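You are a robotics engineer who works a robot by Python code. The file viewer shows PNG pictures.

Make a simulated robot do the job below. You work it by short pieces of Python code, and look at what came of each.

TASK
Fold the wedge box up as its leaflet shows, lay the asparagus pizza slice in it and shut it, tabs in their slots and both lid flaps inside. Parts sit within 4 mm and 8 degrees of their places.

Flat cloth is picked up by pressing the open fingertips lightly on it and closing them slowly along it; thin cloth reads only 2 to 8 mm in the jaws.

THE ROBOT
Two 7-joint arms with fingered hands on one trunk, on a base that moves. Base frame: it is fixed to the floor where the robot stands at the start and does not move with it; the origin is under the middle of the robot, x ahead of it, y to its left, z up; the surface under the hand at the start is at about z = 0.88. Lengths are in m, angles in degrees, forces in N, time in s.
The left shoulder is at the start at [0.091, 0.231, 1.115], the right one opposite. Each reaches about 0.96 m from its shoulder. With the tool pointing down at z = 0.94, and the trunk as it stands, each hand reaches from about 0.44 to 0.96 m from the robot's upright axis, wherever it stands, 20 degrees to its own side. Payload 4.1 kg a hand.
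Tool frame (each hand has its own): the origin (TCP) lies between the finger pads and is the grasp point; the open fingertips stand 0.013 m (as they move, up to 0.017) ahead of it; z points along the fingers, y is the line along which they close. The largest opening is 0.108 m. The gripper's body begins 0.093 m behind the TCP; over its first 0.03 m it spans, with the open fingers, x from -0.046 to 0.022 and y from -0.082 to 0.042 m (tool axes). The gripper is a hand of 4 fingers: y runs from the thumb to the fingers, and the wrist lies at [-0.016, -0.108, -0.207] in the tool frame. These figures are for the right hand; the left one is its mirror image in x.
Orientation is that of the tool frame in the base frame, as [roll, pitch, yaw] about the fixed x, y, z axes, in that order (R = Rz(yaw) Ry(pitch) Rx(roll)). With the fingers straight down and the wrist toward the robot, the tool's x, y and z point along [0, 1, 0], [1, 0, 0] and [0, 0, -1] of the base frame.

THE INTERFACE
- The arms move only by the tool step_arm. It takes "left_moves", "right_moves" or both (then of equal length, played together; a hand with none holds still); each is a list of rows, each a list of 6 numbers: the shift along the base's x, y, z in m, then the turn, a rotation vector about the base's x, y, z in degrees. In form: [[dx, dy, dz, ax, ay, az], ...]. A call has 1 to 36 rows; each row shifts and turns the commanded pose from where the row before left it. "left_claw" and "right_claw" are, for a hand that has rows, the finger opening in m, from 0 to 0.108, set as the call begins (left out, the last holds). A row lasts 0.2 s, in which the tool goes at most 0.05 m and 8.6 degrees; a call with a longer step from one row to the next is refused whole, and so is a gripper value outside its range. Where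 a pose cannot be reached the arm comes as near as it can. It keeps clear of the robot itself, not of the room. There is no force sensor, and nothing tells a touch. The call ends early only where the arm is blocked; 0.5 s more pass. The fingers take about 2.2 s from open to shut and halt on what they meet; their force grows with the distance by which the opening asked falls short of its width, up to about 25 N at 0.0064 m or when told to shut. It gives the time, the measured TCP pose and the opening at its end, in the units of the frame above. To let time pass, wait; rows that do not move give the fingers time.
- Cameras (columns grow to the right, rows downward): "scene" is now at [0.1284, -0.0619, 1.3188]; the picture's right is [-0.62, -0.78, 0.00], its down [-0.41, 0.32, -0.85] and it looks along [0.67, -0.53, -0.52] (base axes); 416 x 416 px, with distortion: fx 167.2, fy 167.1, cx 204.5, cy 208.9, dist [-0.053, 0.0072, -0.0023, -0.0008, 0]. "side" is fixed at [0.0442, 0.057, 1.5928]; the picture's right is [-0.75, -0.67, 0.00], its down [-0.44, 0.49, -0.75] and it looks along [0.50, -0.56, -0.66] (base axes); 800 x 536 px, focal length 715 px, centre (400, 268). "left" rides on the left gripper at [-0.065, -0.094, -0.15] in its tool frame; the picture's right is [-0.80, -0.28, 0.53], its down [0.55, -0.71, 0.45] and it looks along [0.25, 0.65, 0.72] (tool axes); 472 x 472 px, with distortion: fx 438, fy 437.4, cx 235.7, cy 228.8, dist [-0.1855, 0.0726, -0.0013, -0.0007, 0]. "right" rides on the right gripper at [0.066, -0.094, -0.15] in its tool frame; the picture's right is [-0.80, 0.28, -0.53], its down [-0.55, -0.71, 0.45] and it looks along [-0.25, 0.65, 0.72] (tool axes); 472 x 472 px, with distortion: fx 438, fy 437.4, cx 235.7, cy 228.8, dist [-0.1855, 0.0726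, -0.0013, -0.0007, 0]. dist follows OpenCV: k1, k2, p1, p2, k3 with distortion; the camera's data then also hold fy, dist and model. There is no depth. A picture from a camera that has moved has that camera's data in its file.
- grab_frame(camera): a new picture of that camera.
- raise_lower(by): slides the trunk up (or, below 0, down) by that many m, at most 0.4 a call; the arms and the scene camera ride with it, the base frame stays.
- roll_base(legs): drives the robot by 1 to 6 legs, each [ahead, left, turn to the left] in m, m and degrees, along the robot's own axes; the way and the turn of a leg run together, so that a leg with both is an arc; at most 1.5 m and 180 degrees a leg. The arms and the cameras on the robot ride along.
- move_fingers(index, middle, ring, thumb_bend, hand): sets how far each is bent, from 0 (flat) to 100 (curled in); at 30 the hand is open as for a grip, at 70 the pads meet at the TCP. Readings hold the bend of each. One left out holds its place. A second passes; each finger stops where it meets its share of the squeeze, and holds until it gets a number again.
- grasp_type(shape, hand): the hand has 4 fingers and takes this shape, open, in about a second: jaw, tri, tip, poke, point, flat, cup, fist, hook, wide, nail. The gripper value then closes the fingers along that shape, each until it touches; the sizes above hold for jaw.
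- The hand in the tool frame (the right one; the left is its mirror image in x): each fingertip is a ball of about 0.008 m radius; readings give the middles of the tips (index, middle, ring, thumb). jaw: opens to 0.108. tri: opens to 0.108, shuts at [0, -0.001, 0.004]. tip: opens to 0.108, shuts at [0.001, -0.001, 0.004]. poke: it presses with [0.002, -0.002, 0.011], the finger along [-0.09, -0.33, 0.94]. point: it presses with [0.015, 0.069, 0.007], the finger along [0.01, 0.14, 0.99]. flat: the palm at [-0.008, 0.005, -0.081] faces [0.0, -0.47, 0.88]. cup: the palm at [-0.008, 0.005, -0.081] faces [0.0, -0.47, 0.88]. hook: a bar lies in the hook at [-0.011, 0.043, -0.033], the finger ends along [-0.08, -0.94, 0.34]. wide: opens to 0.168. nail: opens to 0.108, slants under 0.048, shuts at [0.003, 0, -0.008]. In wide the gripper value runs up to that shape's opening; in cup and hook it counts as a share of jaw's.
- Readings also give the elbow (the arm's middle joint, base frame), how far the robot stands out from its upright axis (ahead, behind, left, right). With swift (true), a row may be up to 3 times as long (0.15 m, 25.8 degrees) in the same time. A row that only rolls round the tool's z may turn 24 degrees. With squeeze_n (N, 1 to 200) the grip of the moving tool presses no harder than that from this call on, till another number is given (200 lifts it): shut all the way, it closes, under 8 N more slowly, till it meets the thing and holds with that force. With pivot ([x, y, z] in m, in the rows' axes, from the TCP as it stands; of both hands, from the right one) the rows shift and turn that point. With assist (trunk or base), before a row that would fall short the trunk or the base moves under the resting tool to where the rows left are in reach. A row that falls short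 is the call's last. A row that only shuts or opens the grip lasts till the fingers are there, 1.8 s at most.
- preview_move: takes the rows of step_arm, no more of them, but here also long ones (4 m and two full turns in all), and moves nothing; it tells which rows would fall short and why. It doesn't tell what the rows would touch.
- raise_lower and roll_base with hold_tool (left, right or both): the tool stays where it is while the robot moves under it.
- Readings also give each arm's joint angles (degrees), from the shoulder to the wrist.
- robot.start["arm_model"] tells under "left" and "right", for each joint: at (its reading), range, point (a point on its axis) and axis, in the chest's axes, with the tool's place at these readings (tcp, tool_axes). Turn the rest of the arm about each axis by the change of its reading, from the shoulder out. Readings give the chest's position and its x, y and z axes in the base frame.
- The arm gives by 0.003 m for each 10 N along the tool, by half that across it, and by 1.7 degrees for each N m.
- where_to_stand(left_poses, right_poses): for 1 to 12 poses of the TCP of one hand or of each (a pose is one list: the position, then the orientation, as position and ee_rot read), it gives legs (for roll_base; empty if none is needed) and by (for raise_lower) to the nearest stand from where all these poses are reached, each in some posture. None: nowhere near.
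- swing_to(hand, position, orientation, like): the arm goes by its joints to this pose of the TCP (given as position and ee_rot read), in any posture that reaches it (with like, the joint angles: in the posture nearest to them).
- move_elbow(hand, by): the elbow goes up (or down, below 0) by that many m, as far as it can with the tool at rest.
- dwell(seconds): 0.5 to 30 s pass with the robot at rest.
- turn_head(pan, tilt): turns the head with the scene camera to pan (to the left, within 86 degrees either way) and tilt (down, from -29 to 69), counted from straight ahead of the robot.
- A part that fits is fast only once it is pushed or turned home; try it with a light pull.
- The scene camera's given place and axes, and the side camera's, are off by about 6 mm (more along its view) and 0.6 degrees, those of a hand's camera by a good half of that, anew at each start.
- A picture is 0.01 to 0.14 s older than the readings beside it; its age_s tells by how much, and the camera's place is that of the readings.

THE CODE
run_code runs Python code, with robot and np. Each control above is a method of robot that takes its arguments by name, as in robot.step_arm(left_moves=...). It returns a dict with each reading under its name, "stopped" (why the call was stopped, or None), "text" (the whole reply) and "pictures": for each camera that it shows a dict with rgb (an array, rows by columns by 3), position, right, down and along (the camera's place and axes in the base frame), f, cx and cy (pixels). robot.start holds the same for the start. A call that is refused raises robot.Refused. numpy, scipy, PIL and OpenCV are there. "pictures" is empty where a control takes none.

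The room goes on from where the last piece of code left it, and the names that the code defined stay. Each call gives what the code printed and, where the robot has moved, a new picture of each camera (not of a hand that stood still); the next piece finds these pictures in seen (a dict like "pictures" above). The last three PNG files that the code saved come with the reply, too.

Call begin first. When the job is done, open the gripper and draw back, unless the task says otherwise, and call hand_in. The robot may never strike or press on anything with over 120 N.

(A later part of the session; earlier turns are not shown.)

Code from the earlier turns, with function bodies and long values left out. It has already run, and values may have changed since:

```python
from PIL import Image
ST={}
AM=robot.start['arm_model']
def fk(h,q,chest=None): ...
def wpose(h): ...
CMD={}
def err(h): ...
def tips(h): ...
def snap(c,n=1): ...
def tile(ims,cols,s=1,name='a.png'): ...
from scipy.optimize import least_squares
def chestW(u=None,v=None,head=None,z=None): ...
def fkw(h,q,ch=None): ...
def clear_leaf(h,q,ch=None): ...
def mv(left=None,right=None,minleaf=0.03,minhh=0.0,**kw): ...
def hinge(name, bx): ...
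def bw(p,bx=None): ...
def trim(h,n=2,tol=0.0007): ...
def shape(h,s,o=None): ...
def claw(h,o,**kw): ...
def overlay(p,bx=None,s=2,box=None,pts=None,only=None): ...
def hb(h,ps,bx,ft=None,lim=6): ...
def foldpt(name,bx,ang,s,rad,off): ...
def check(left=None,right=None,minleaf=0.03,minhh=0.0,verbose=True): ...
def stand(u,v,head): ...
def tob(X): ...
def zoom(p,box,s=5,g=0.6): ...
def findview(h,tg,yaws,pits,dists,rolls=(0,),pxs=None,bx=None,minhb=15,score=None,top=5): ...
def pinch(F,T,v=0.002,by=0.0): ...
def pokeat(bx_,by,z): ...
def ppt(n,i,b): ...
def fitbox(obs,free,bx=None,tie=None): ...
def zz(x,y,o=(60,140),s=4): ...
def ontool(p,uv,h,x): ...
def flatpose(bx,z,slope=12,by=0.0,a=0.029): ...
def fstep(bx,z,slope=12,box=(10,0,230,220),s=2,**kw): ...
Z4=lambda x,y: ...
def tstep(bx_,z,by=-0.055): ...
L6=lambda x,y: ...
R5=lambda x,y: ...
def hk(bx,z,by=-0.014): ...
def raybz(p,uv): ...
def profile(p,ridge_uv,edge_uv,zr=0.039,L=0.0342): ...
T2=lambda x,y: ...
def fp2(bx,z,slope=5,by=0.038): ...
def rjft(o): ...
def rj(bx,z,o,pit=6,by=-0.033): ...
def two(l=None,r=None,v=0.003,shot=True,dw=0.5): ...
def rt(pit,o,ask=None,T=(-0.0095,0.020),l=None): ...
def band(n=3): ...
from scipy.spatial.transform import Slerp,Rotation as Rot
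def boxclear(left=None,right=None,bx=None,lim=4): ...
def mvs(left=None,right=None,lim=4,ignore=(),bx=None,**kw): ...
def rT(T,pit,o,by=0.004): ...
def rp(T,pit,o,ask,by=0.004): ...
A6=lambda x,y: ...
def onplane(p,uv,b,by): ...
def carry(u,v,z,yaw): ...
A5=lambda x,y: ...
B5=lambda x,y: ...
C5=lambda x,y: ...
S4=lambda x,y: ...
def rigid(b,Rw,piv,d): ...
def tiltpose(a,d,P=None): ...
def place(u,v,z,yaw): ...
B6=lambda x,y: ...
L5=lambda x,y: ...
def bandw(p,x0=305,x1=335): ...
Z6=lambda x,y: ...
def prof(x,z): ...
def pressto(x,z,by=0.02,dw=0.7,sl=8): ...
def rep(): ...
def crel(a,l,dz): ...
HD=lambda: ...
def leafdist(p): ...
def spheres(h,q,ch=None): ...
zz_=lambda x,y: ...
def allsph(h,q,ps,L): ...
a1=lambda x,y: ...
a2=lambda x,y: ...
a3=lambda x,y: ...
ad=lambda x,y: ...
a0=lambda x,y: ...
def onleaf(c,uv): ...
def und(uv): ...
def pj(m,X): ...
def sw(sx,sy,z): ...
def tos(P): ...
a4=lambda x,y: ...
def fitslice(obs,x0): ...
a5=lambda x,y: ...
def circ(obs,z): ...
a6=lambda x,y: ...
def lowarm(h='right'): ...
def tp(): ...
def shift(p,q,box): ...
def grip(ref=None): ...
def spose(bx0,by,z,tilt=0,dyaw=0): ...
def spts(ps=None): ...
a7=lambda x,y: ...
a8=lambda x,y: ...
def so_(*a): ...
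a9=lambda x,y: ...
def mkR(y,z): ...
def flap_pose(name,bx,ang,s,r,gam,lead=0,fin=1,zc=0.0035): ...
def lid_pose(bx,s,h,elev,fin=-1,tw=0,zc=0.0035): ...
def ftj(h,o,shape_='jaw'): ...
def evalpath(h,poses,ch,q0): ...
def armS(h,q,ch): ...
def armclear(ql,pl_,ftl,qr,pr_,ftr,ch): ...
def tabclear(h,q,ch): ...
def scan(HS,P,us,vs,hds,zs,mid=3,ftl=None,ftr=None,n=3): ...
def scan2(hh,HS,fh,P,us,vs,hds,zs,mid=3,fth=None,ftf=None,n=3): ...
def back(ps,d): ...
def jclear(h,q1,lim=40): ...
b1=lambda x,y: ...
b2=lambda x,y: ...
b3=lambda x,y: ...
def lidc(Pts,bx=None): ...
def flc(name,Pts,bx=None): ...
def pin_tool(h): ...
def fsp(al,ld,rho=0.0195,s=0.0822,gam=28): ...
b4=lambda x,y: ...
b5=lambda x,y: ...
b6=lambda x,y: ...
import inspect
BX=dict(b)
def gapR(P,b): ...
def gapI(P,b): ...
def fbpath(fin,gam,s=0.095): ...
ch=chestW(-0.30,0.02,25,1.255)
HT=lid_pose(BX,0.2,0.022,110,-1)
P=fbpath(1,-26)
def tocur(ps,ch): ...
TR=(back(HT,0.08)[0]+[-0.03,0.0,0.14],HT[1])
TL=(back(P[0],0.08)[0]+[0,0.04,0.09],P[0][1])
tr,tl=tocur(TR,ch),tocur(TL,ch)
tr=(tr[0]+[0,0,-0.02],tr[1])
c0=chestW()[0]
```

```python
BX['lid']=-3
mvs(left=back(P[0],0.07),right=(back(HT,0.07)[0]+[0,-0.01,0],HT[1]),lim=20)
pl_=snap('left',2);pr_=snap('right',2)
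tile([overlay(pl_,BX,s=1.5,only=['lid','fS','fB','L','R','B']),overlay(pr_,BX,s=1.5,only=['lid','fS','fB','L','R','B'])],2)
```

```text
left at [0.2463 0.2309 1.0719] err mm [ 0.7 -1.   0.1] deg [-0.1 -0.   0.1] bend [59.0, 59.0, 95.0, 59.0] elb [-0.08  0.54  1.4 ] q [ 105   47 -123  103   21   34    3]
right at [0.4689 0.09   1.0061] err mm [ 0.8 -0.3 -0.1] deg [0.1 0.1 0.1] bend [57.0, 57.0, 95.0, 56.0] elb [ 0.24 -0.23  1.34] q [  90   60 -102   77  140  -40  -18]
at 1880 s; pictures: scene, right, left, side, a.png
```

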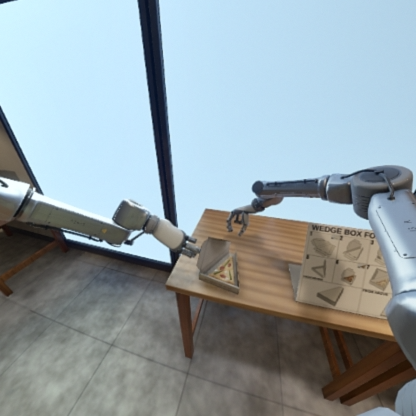

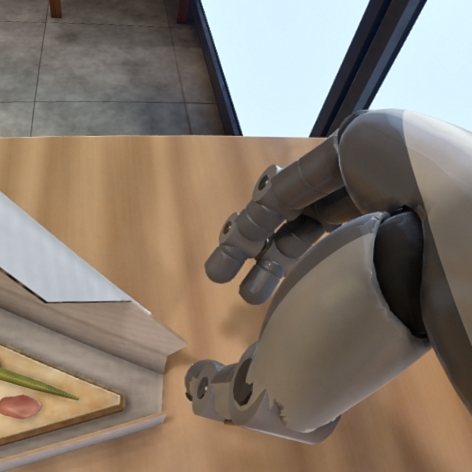

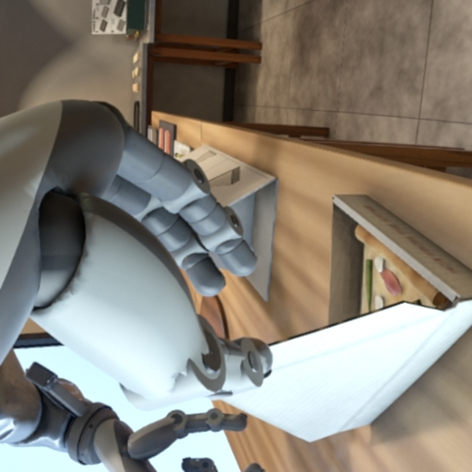

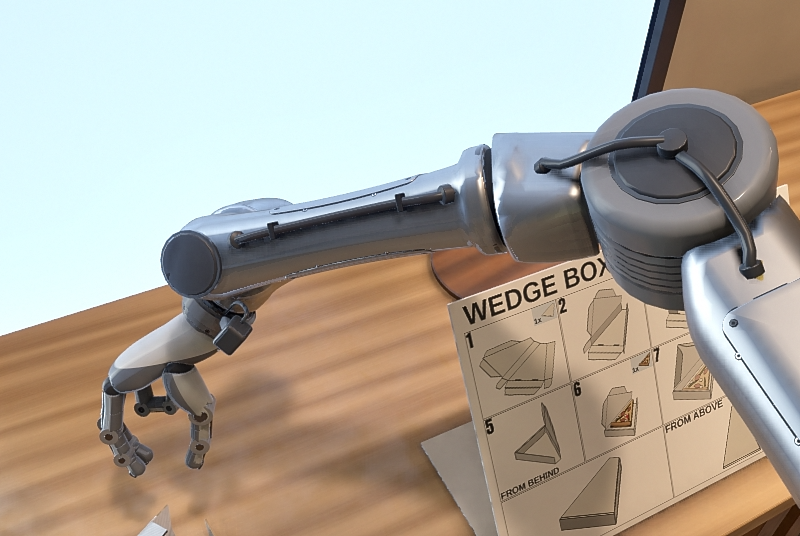

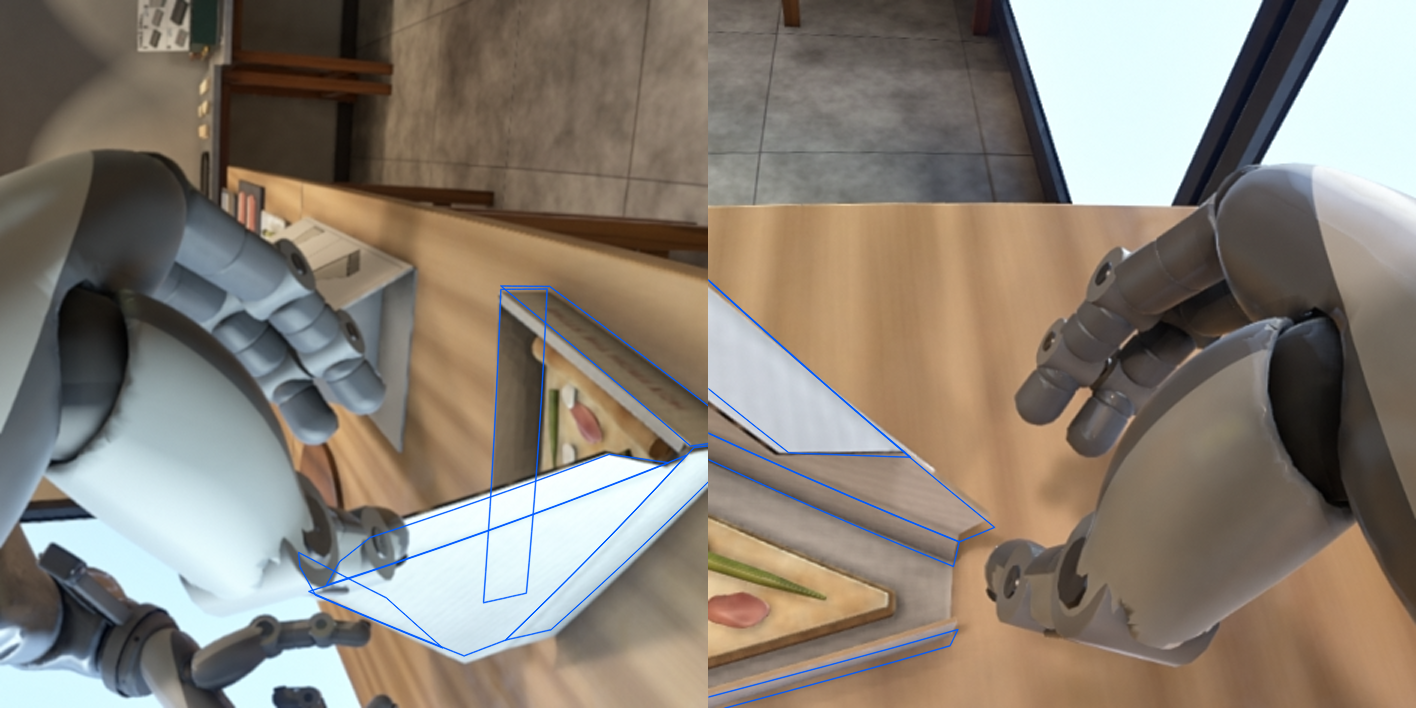

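```python
tile([overlay(pr_,BX,s=3,only=['lid','fS','L','R'],box=(0,170,230,472)),overlay(pl_,BX,s=3,only=['lid','fB','L','B'],box=(240,170,472,472))],2)
Image.fromarray(np.hstack([zoom(pr_,(0,170,230,472),3,0.8),zoom(pl_,(242,170,472,472),3,1.5)])).save('b.png')
```

```text
at 1880 s; pictures: a.png, b.png
```

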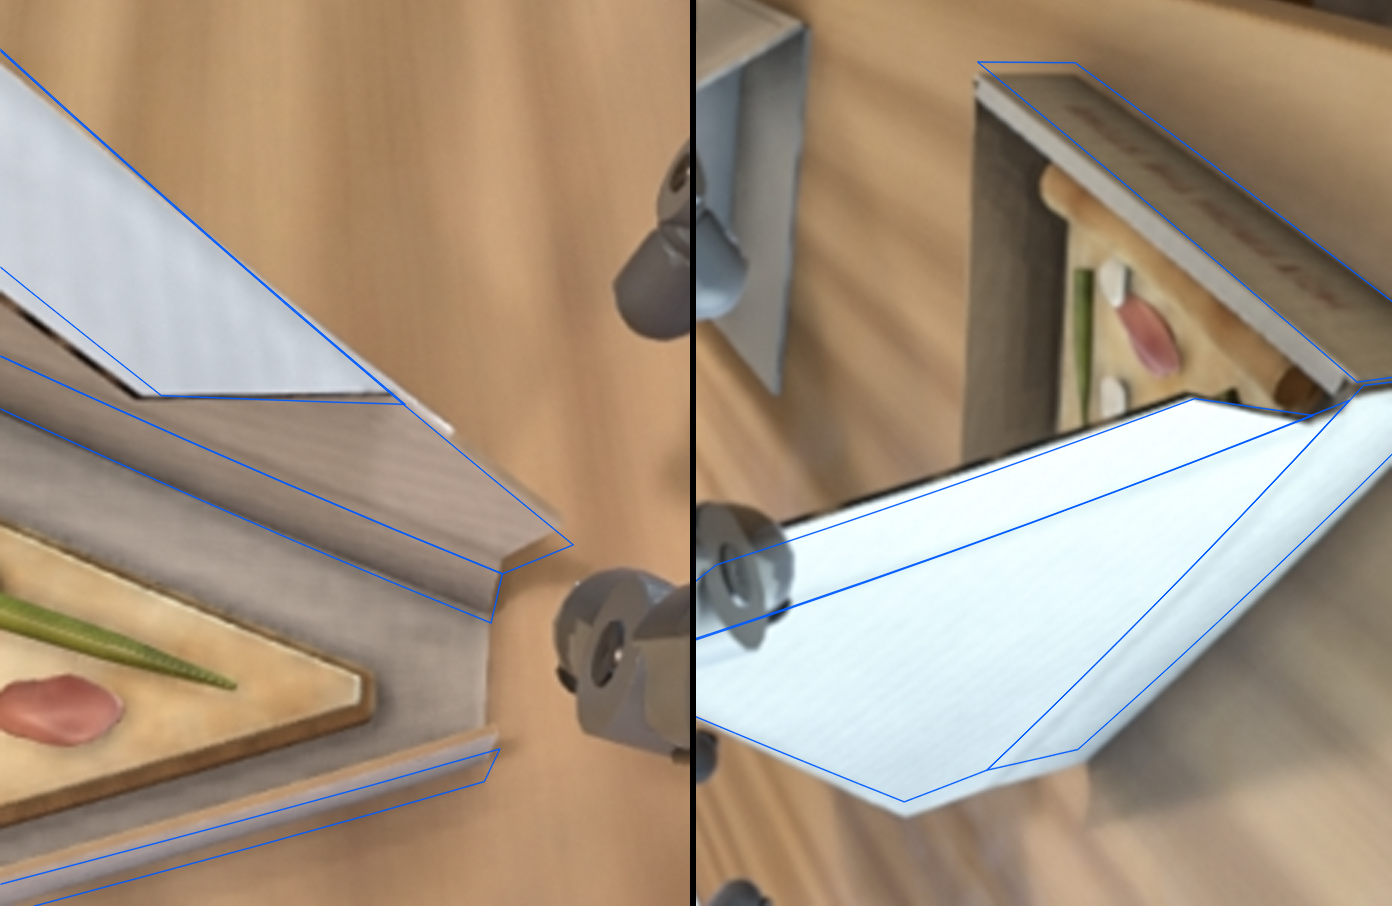

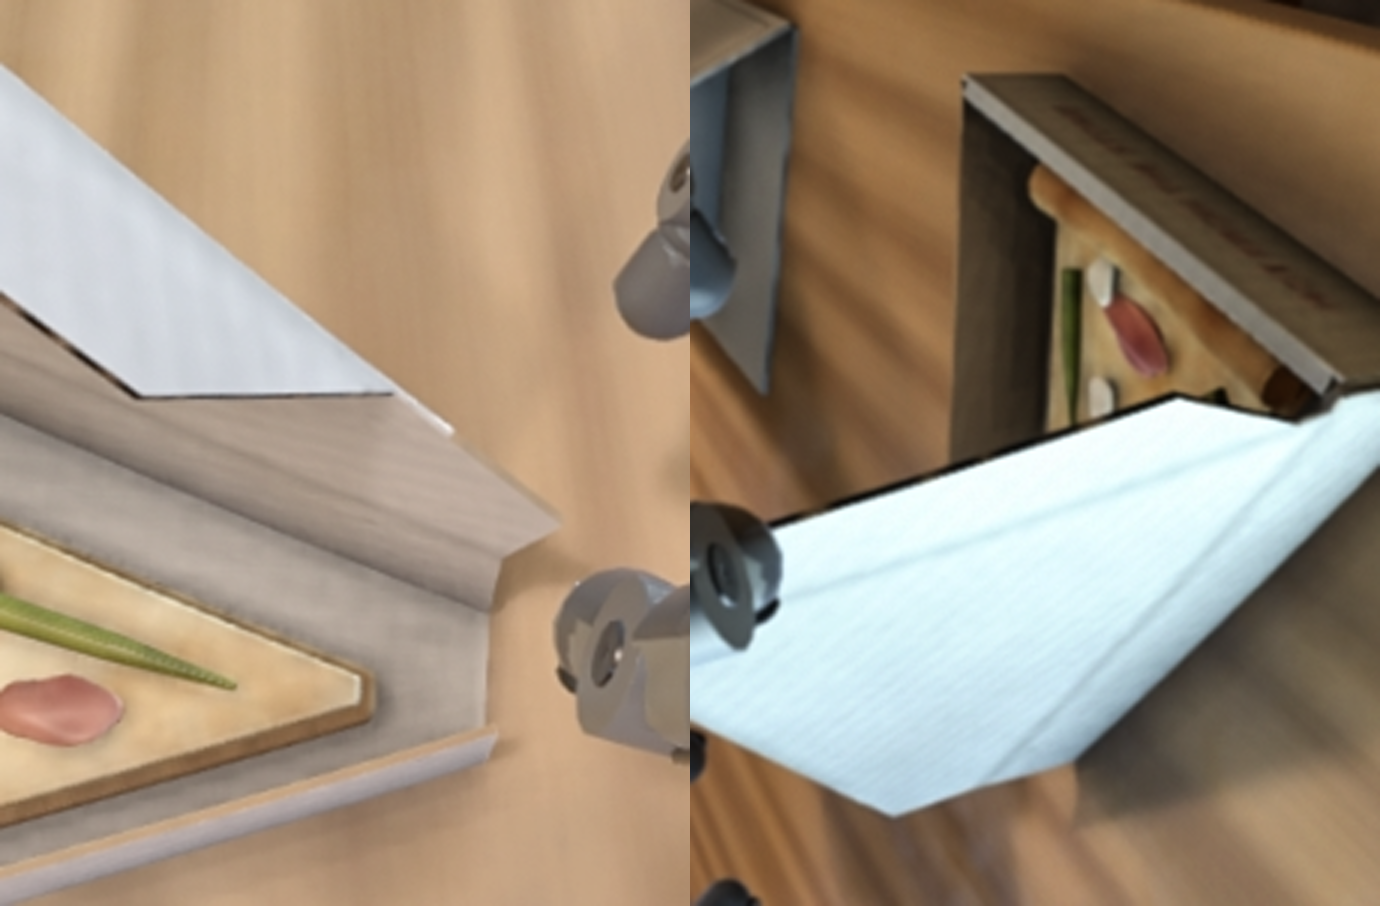

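```python
zr=lambda x,y:((x+.5)/3-.5,(y+.5)/3-.5+170);zl=lambda x,y:((x-690+.5)/3-.5+242,(y+.5)/3-.5+170)
obR=[(pr_,'L',0,zr(490,611)),(pr_,'L',1,zr(501,558)),(pr_,'lid',1,zr(560,524)),(pr_,'R',1,zr(497,725)),(pr_,'fS','o1',zr(141,397)),(pr_,'fS','o0',zr(392,392))]
obL=[(pl_,'B','o2',zl(965,73)),(pl_,'B','o1',zl(1063,73)),(pl_,'fB','o3',zl(1178,399)),(pl_,'fB','o4',zl(1294,421)),(pl_,'lid','o1',zl(895,816)),(pl_,'L','o0',zl(1076,762))]
b=fitbox(obR+obL,['u','v','z','yaw','lid','fS'])
bR=fitbox(obR,['u','v','lid','fS'],b);bL=fitbox(obL,['u','v','z','yaw','lid'],b)
for k,bb in(('j',b),('R',bR),('L',bL)): print(k,lid_pose(bb,0.2,0.022,110,-1)[0],flap_pose('fB',bb,0,0.095,0.0195,-26,0,1)[0])
```

```text
{'u': 0.2502, 'v': 0.1264, 'z': 0.8819, 'yaw': -10.6643, 'lid': -0.2746, 'fS': 74.4622} res [-0.4 -2.4 -0.3 -1.8  2.9  1.   0.8  0.5  0.4  0.9  3.6 -1.  -0.6 -4.6 -0.5 -4.3  0.5 -1.8  3.6 -0.4 -0.8 -1.3 -2.3  0.1]
{'u': 0.2493, 'v': 0.1262, 'lid': -0.1229, 'fS': 71.4299} res [-1.7 -1.9 -1.7 -1.3  1.3  1.6 -0.7  1.1  0.3  0.5  1.8 -0.4]
{'u': 0.255, 'v': 0.1197, 'z': 0.8769, 'yaw': -9.9856, 'lid': -1.4201} res [-0.4  0.  -1.1  0.2 -0.2 -0.   1.3  0.2  1.4 -0.7 -1.4  0.3]
j [0.445  0.112  0.9424] [0.2836 0.2028 1.024 ]
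R [0.4441 0.1117 0.9424] [0.2826 0.2023 1.024 ]
L [0.4502 0.1081 0.9374] [0.2885 0.1983 1.019 ]
at 1880 s; pictures: none, as the robot has not moved
```

```python
BX=dict(b,fS=71,z=0.881)
HT=lid_pose(BX,0.199,0.022,110,-1);P=fbpath(1,-26)
mv(right=back(HT,0.06),left=back(P[0],0.05),quiet=True)
print(hb('right',HT,BX,lim=6),hb('left',P[0],BX,lim=6))
mv(right=back(HT,0.025),left=back(P[0],0.025),v=0.015,quiet=True)
mv(right=HT,left=P[0],v=0.008)
pl_=snap('left',2);pr_=snap('right',2)
print(lidc(tips('right')),flc('fB',tips('left')))
tile([overlay(pl_,BX,s=1.5,only=['lid','fS','fB','L','R','B']),overlay(pr_,BX,s=1.5,only=['lid','fS','fB','L','R','B'])],2)
```

```text
{} {}
left at [0.2829 0.199  1.0228] err mm [-0.7 -3.8 -0.3] deg [ 0.2  0.1 -0.1] bend [59.0, 59.0, 95.0, 59.0] elb [-0.03  0.51  1.36] q [ 100   39 -122   96   23   30    1]
right at [0.4453 0.1116 0.9413] err mm [ 1.1 -0.9 -0.2] deg [-0.1  0.  -0.1] bend [57.0, 57.0, 95.0, 56.0] elb [ 0.25 -0.23  1.31] q [  85   58 -103   81  138  -29  -20]
[[190.3  25.5 -25.1]
 [209.8  17.6 -24.2]
 [247.1  71.7   8.7]
 [202.3  21.6  25.4]] [[ 86.7  33.1  50.4]
 [103.8  28.8  61.2]
 [147.8  63.7  -3.8]
 [ 97.   27.8 -49.2]]
at 1884 s; pictures: scene, right, left, side, a.png
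```

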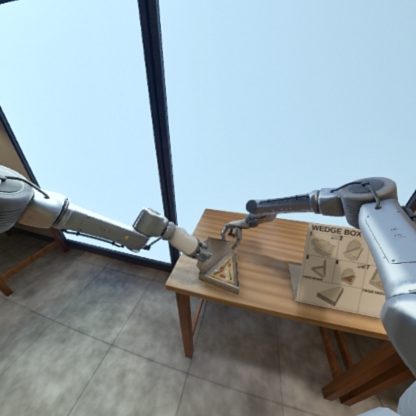

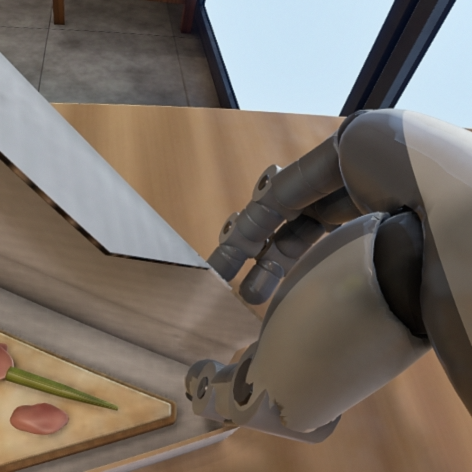

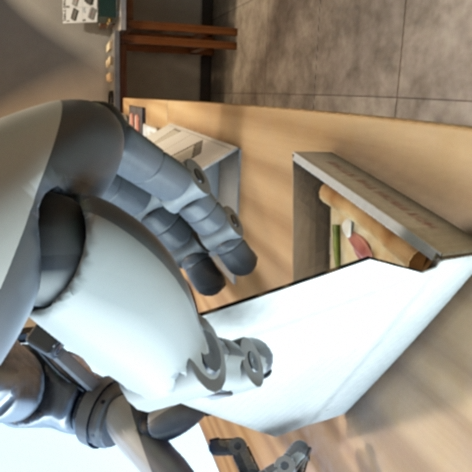

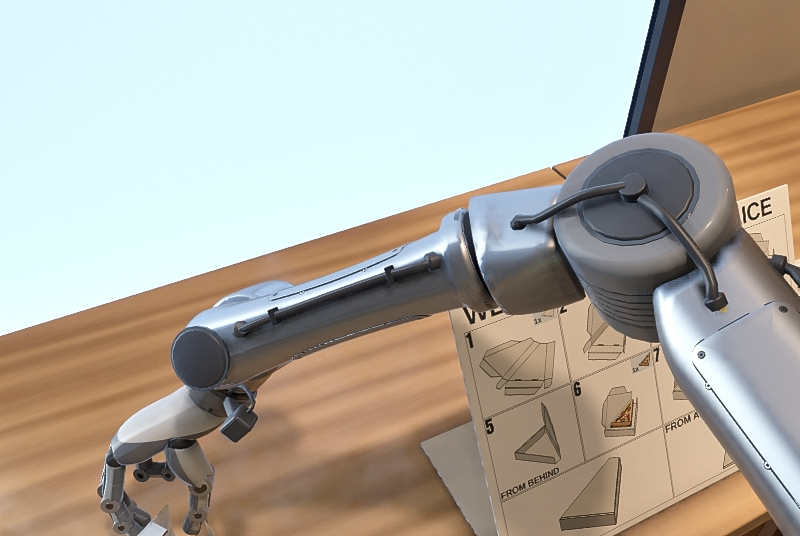

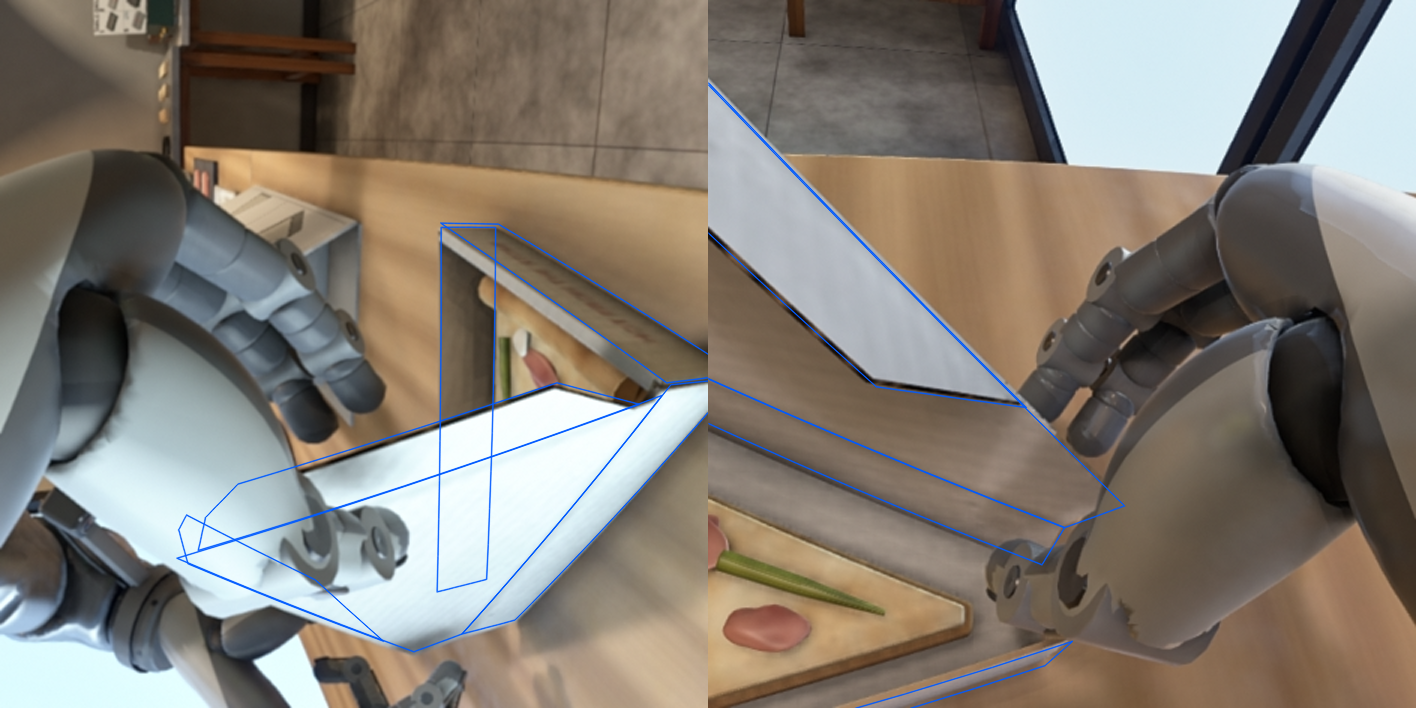

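```python
trim('left');print(wpose('left')[0],P[0][0])
claw('right',0.0,squeeze_n=25)
print(lidc(tips('right')[[0,1,3]]),pin_tool('right'))
claw('left',0.0,squeeze_n=14)
print(flc('fB',tips('left')[[0,1,3]]),lidc(tips('left')[[0,1,3]]),pin_tool('left'))
print(lidc(tips('right')[[0,1,3]]))
pl_=snap('left',2);pr_=snap('right',2)
tile([overlay(pl_,BX,s=1.5,only=['lid','fS','fB','L','R','B']),overlay(pr_,BX,s=1.5,only=['lid','fS','fB','L','R','B'])],2)
```

```text
[0.2819 0.2014 1.0232] [0.2836 0.2028 1.0231]
[[192.   24.8  -2.9]
 [207.7  20.5  -2.6]
 [199.2  22.3   9.4]] [ 0.0013 -0.0031  0.0032]
[[ 87.4  24.9  15.4]
 [103.5  17.1  23.7]
 [ 94.6  22.  -17. ]] [[ 11.7  98.7   6.6]
 [ 24.9 111.1   6.8]
 [ 16.9 104.5  -6.5]] [-0.0006 -0.0024  0.0034]
[[191.6  24.9  -2.9]
 [207.4  20.6  -2.6]
 [198.9  22.4   9.4]]
at 1891 s; pictures: scene, right, left, side, a.png
```

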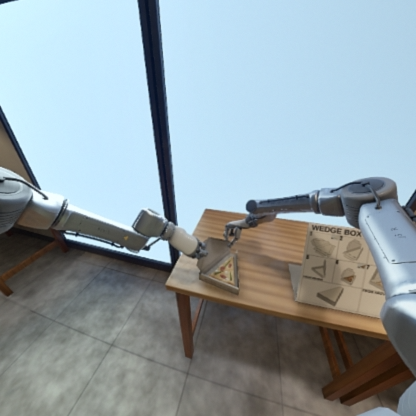

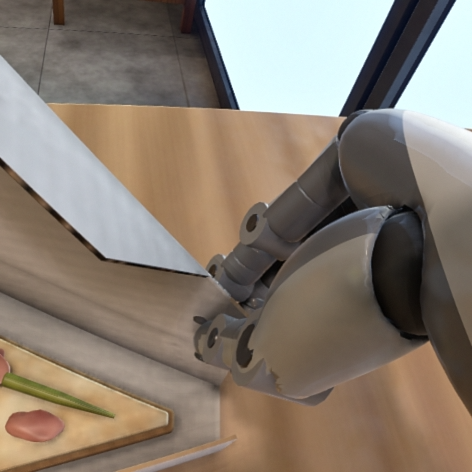

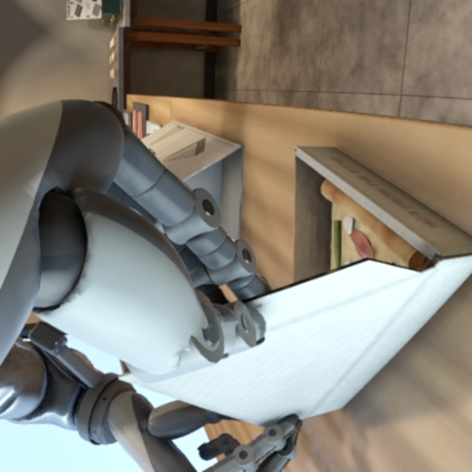

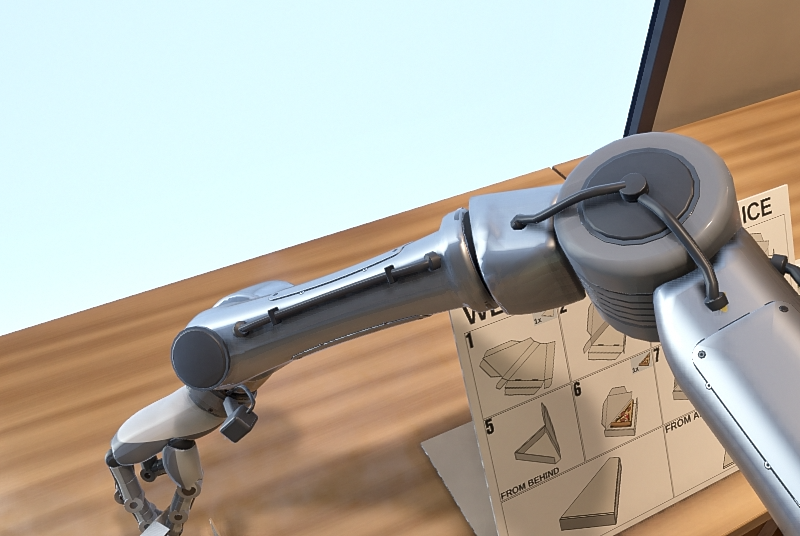

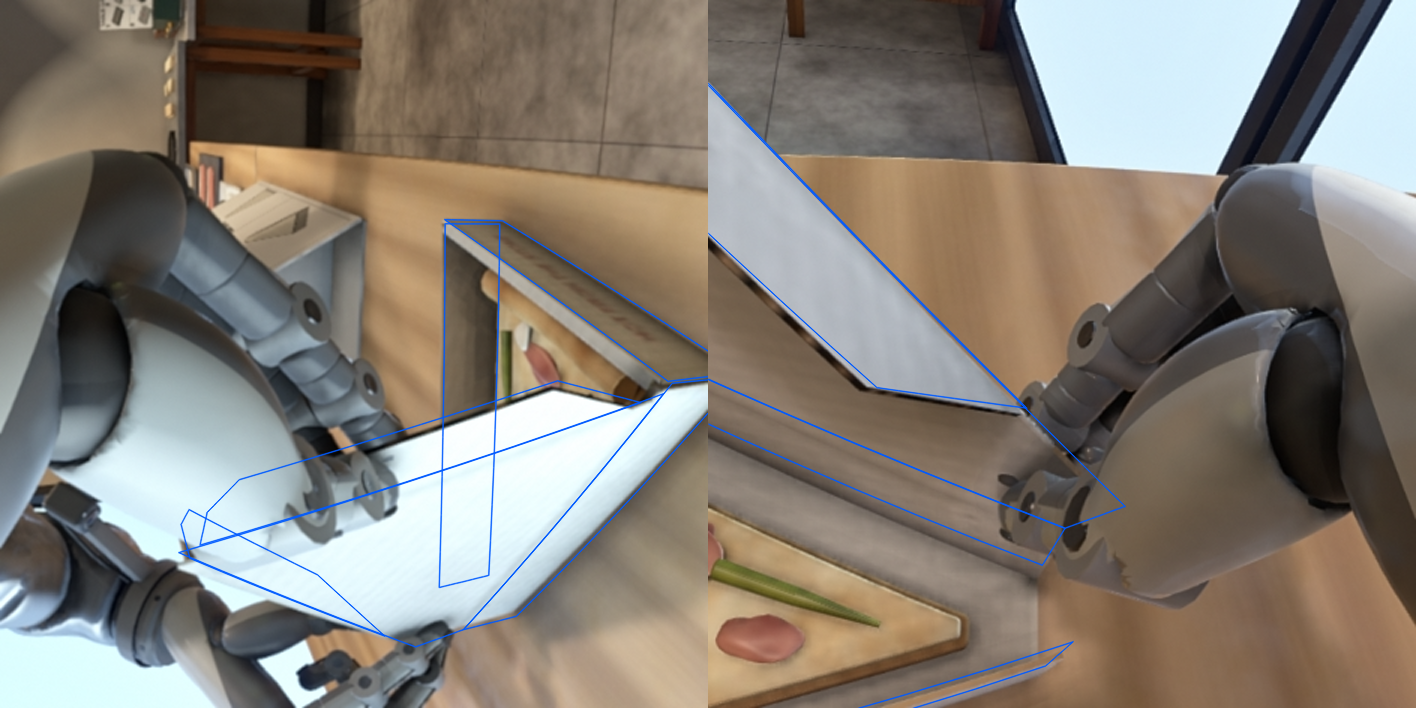

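```python
PTL=pin_tool('left');pL=wpose('left')[0]+wpose('left')[1].apply(PTL);pR=wpose('right')[0]+wpose('right')[1].apply(pin_tool('right'))
def f(x):
    b=dict(BX,u=x[0],v=x[1],yaw=x[2]);a,c=lidc([pL,pR],b);a0=lidc([pL],BX)[0]
    o,a_,out,n=hinge('lid',b);return [(pL-o)@n*1000+0.9,(pR-o)@n*1000+0.9,(pL-o)@a_*1000-a0[0]]
s=least_squares(f,[BX['u'],BX['v'],BX['yaw']],x_scale=[.002,.002,1]);BN=dict(BX,u=s.x[0],v=s.x[1],yaw=s.x[2]);print(s.x,s.fun,flc('fB',[pL],BN))
OFF=CMD['left'][0]-wpose('left')[0];print(OFF)
def fbp(al,ld,rho=0.0203,s=0.0948,gam=-26):
    R=flap_pose('fB',BN,al,s,rho,gam,ld,1)[1];return foldpt('fB',BN,al,s,rho,-0.0009)-R.apply(PTL)+OFF,R
print(fbp(0,0)[0]-CMD['left'][0])
for al,ld in[(3,5),(10,9),(20,10),(30,10),(40,10),(50,10)]:
    mv(left=fbp(al,ld),v=0.01,w=3,quiet=True)
err('left')
print(flc('fB',tips('left')[[0,1,3]],BN),lidc(tips('right')[[0,1,3]],BN))
pl_=snap('left',2);pr_=snap('right',2)
tile([overlay(pl_,dict(BN,fB=50),s=1.5,only=['lid','fS','fB','L','R','B']),overlay(pr_,dict(BN,fB=50),s=1.5,only=['lid','fS','fB','L','R','B'])],2)
```

```text
[  0.2483   0.1261 -11.6622] [ 0.  0. -0.] [[94.5 20.7 -2.5]]
[ 0.0019  0.0019 -0.0003]
[ 0.0003 -0.0002  0.0001]
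left at [0.2815 0.1822 1.0214] err mm [-2.  -0.9  1.4] deg [ 0.2 -0.4 -0.1] bend [71.0, 71.0, 100.0, 68.0] elb [0.01 0.47 1.29] q [  92   28 -103  118   21  -64   24]
[[ 87.7  22.2  59.8]
 [105.3  15.2  66.4]
 [ 95.3  24.2  27. ]] [[191.7  25.1  -7.2]
 [210.9  17.   -7.9]
 [199.3  22.2   5.1]]
at 1899 s; pictures: scene, left, side, a.png
```

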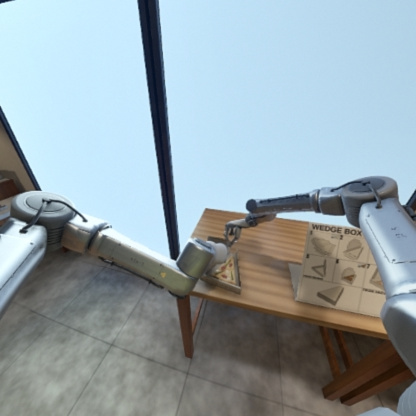

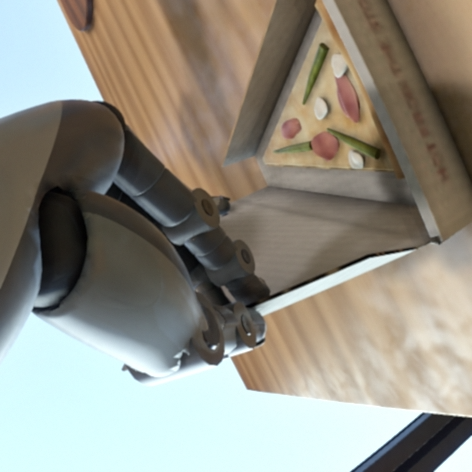

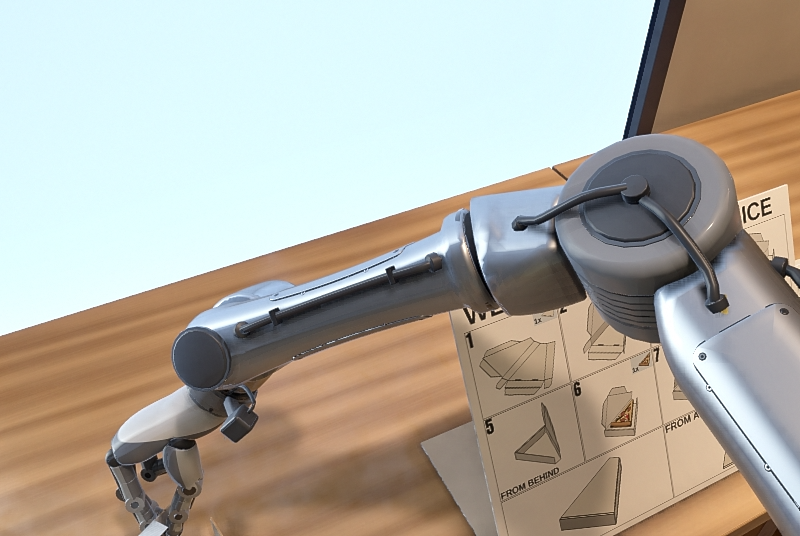

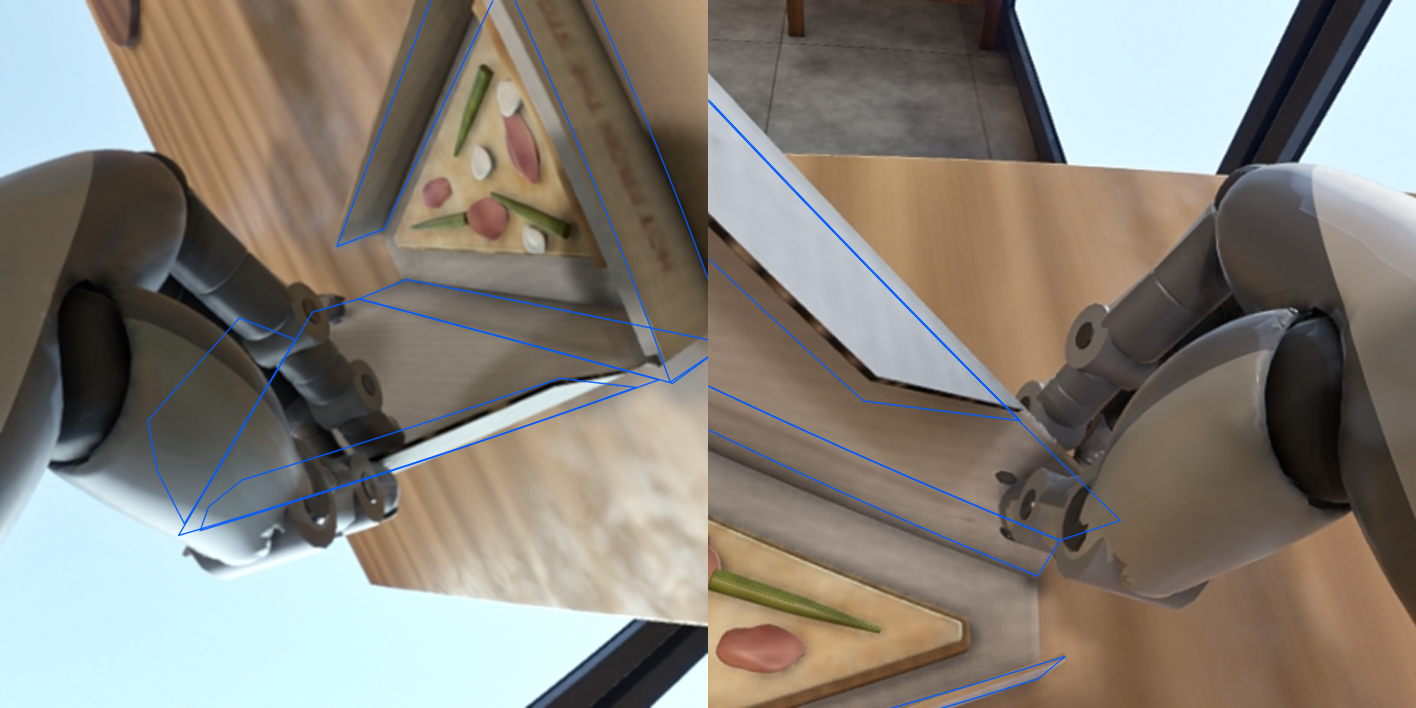

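```python
for al,ld in[(60,10),(70,10),(80,10),(90,10)]:
    mv(left=fbp(al,ld),v=0.01,w=3,quiet=True)
err('left')
print(flc('fB',tips('left')[[0,1,3]],BN),lidc(tips('right')[[0,1,3]],BN))
pl_=snap('left',2);pr_=snap('right',2)
tile([overlay(pl_,dict(BN,fB=90),s=3,only=['lid','fS','fB','L','R','B'])],1)
```

```text
left at [0.2918 0.1718 1.0167] err mm [-1.9 -0.6  1.6] deg [ 0.5 -0.3 -0.3] bend [71.0, 70.0, 100.0, 68.0] elb [0.06 0.33 1.26] q [  93    5 -102   96   37 -101   39]
[[ 87.5  21.6  98.7]
 [106.5  14.1 113.9]
 [ 96.   23.3  66.1]] [[191.2  25.1  -6.4]
 [210.3  17.5  -7.7]
 [198.8  22.8   5.4]]
at 1905 s; pictures: scene, left, side, a.png
```

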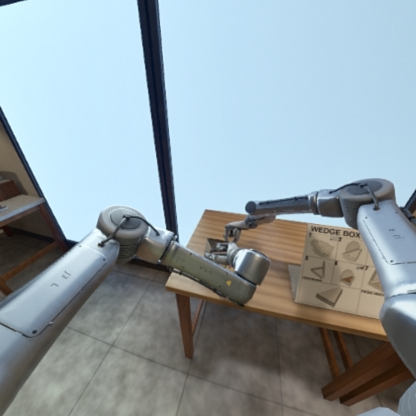

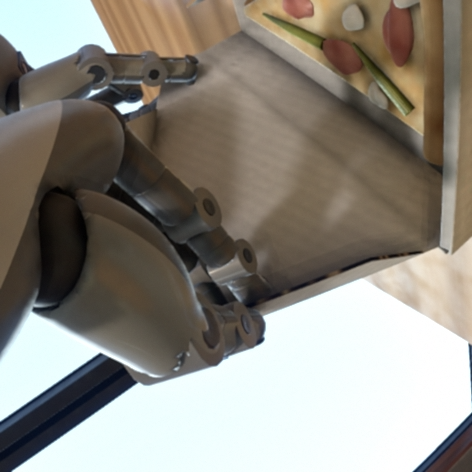

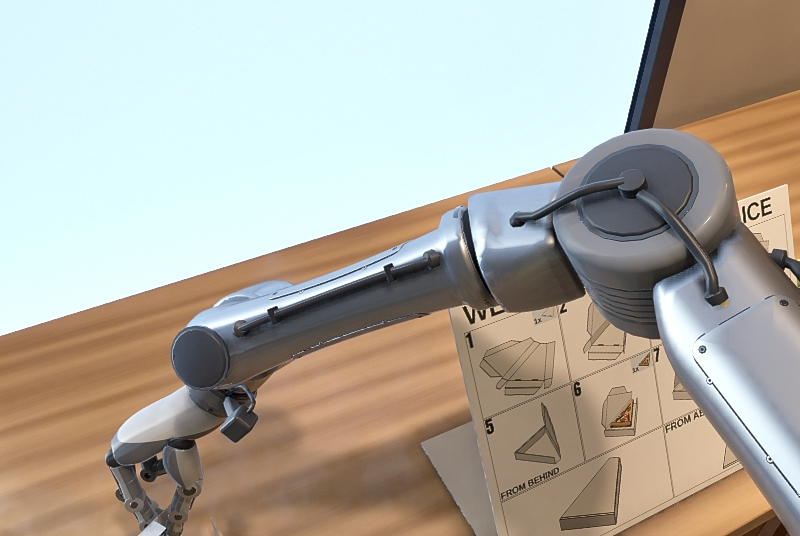

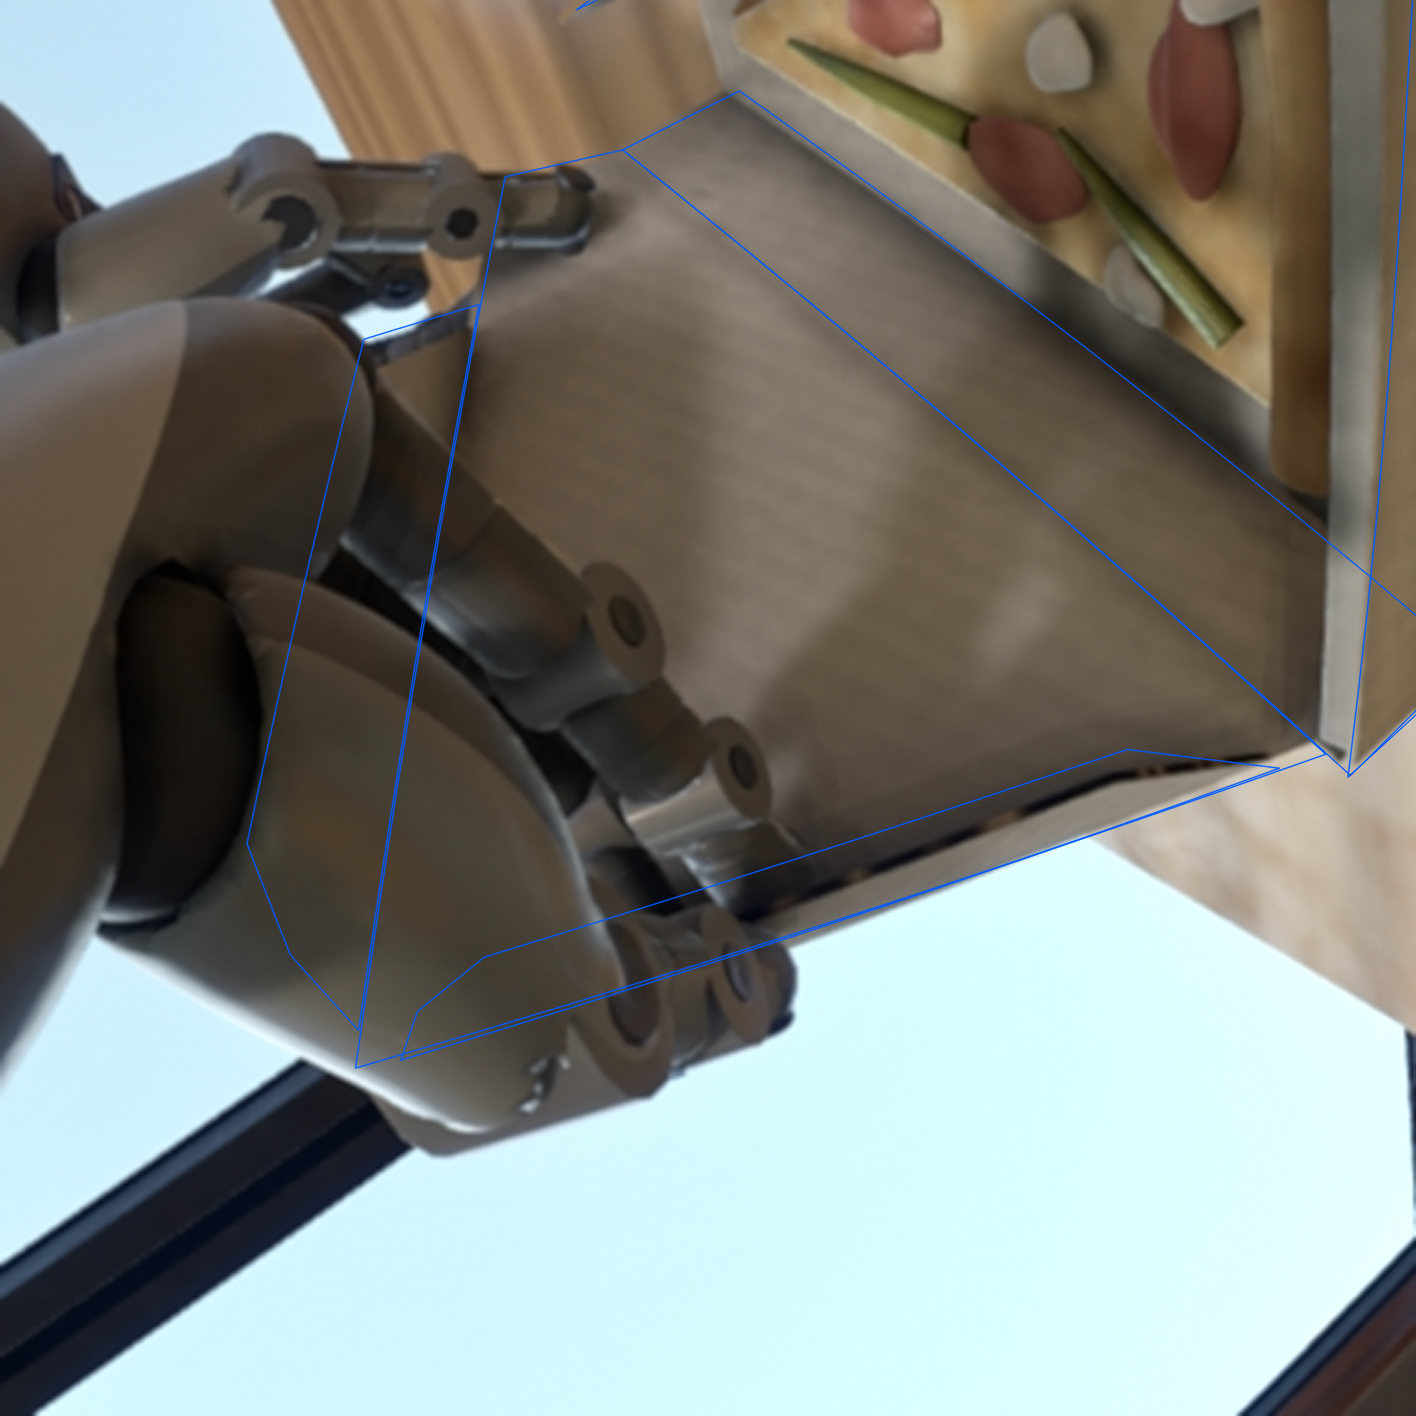

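```python
for al,ld in[(97,8),(104,4)]:
    mv(left=fbp(al,ld),v=0.01,w=3,quiet=True)
err('left')
pl_=snap('left',2)
tile([overlay(pl_,dict(BN,fB=96),s=3,only=['lid','fB','L'],box=(100,0,472,400))],1)
```

```text
left at [0.2966 0.1701 1.0142] err mm [-1.7 -0.5  0.8] deg [0.4 0.1 0.1] bend [71.0, 71.0, 100.0, 68.0] elb [0.06 0.3  1.25] q [  92    0 -101   88   40 -106   40]
at 1906 s; pictures: scene, left, side, a.png
```

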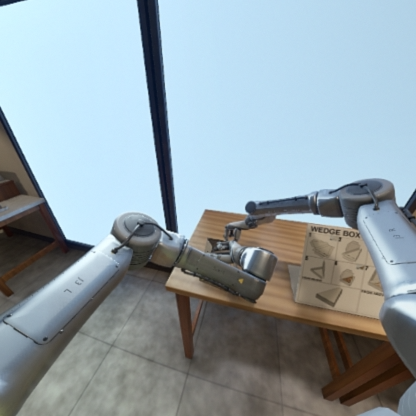

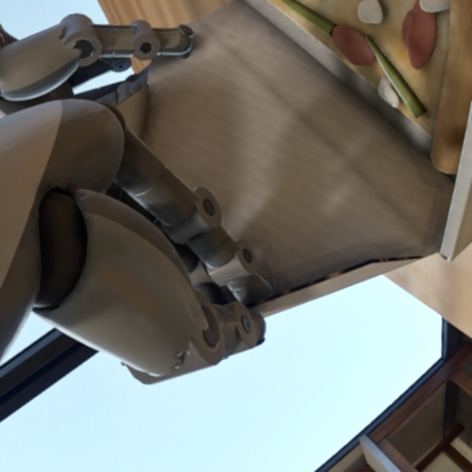

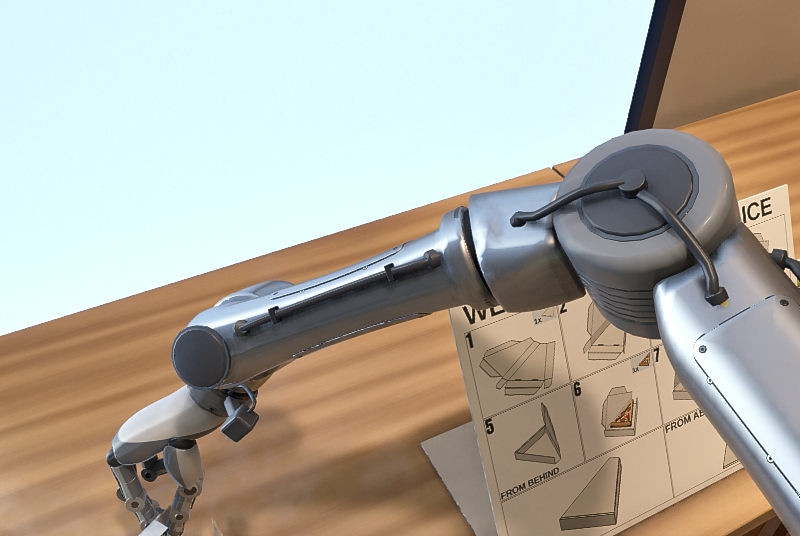

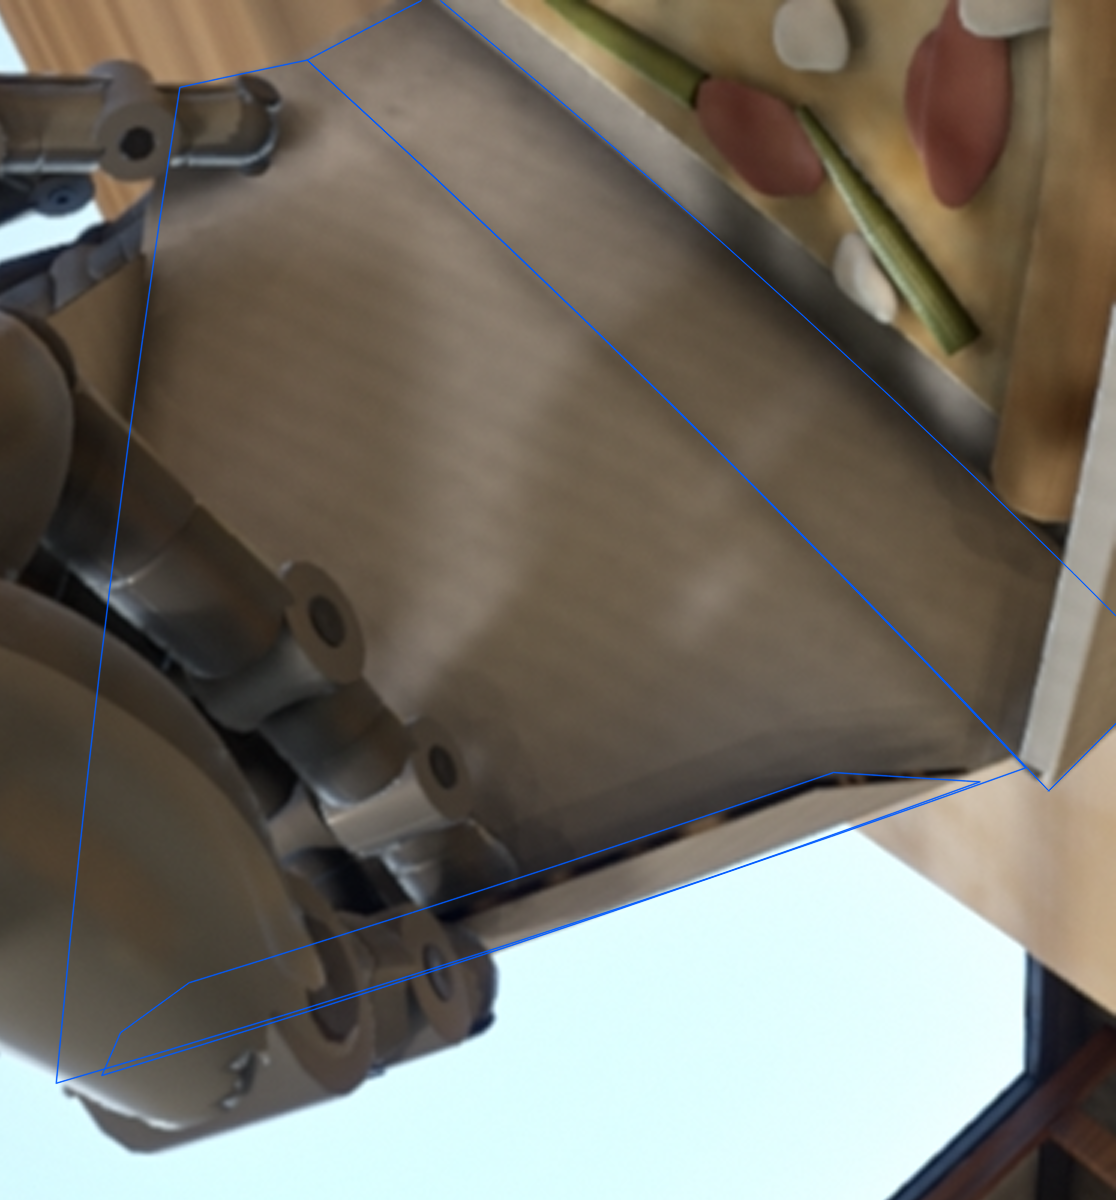

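```python
for al,ld in[(95,3),(84,0)]:
    mv(left=fbp(al,ld),v=0.01,w=3,quiet=True)
print(hb('left',CMD['left'],dict(BN,fB=76),ftj('left',0.026,'tri'),lim=6))
claw('left',0.026)
p0=CMD['left']
mv(left=back(p0,0.03),v=0.015,quiet=True)
mv(left=back(p0,0.06))
pl_=snap('left',2)
tile([overlay(pl_,dict(BN,fB=73),s=3,only=['lid','fB','fS','L','R','B'])],1)
```

```text
{}
left at [0.2646 0.1239 1.0452] err mm [-2.5 -1.5  2.2] deg [ 0.5 -0.4  0.2] bend [61.0, 60.0, 95.0, 60.0] elb [0.06 0.35 1.29] q [ 96   9 -98 109  35 -96  36]
at 1914 s; pictures: scene, left, side, a.png
```

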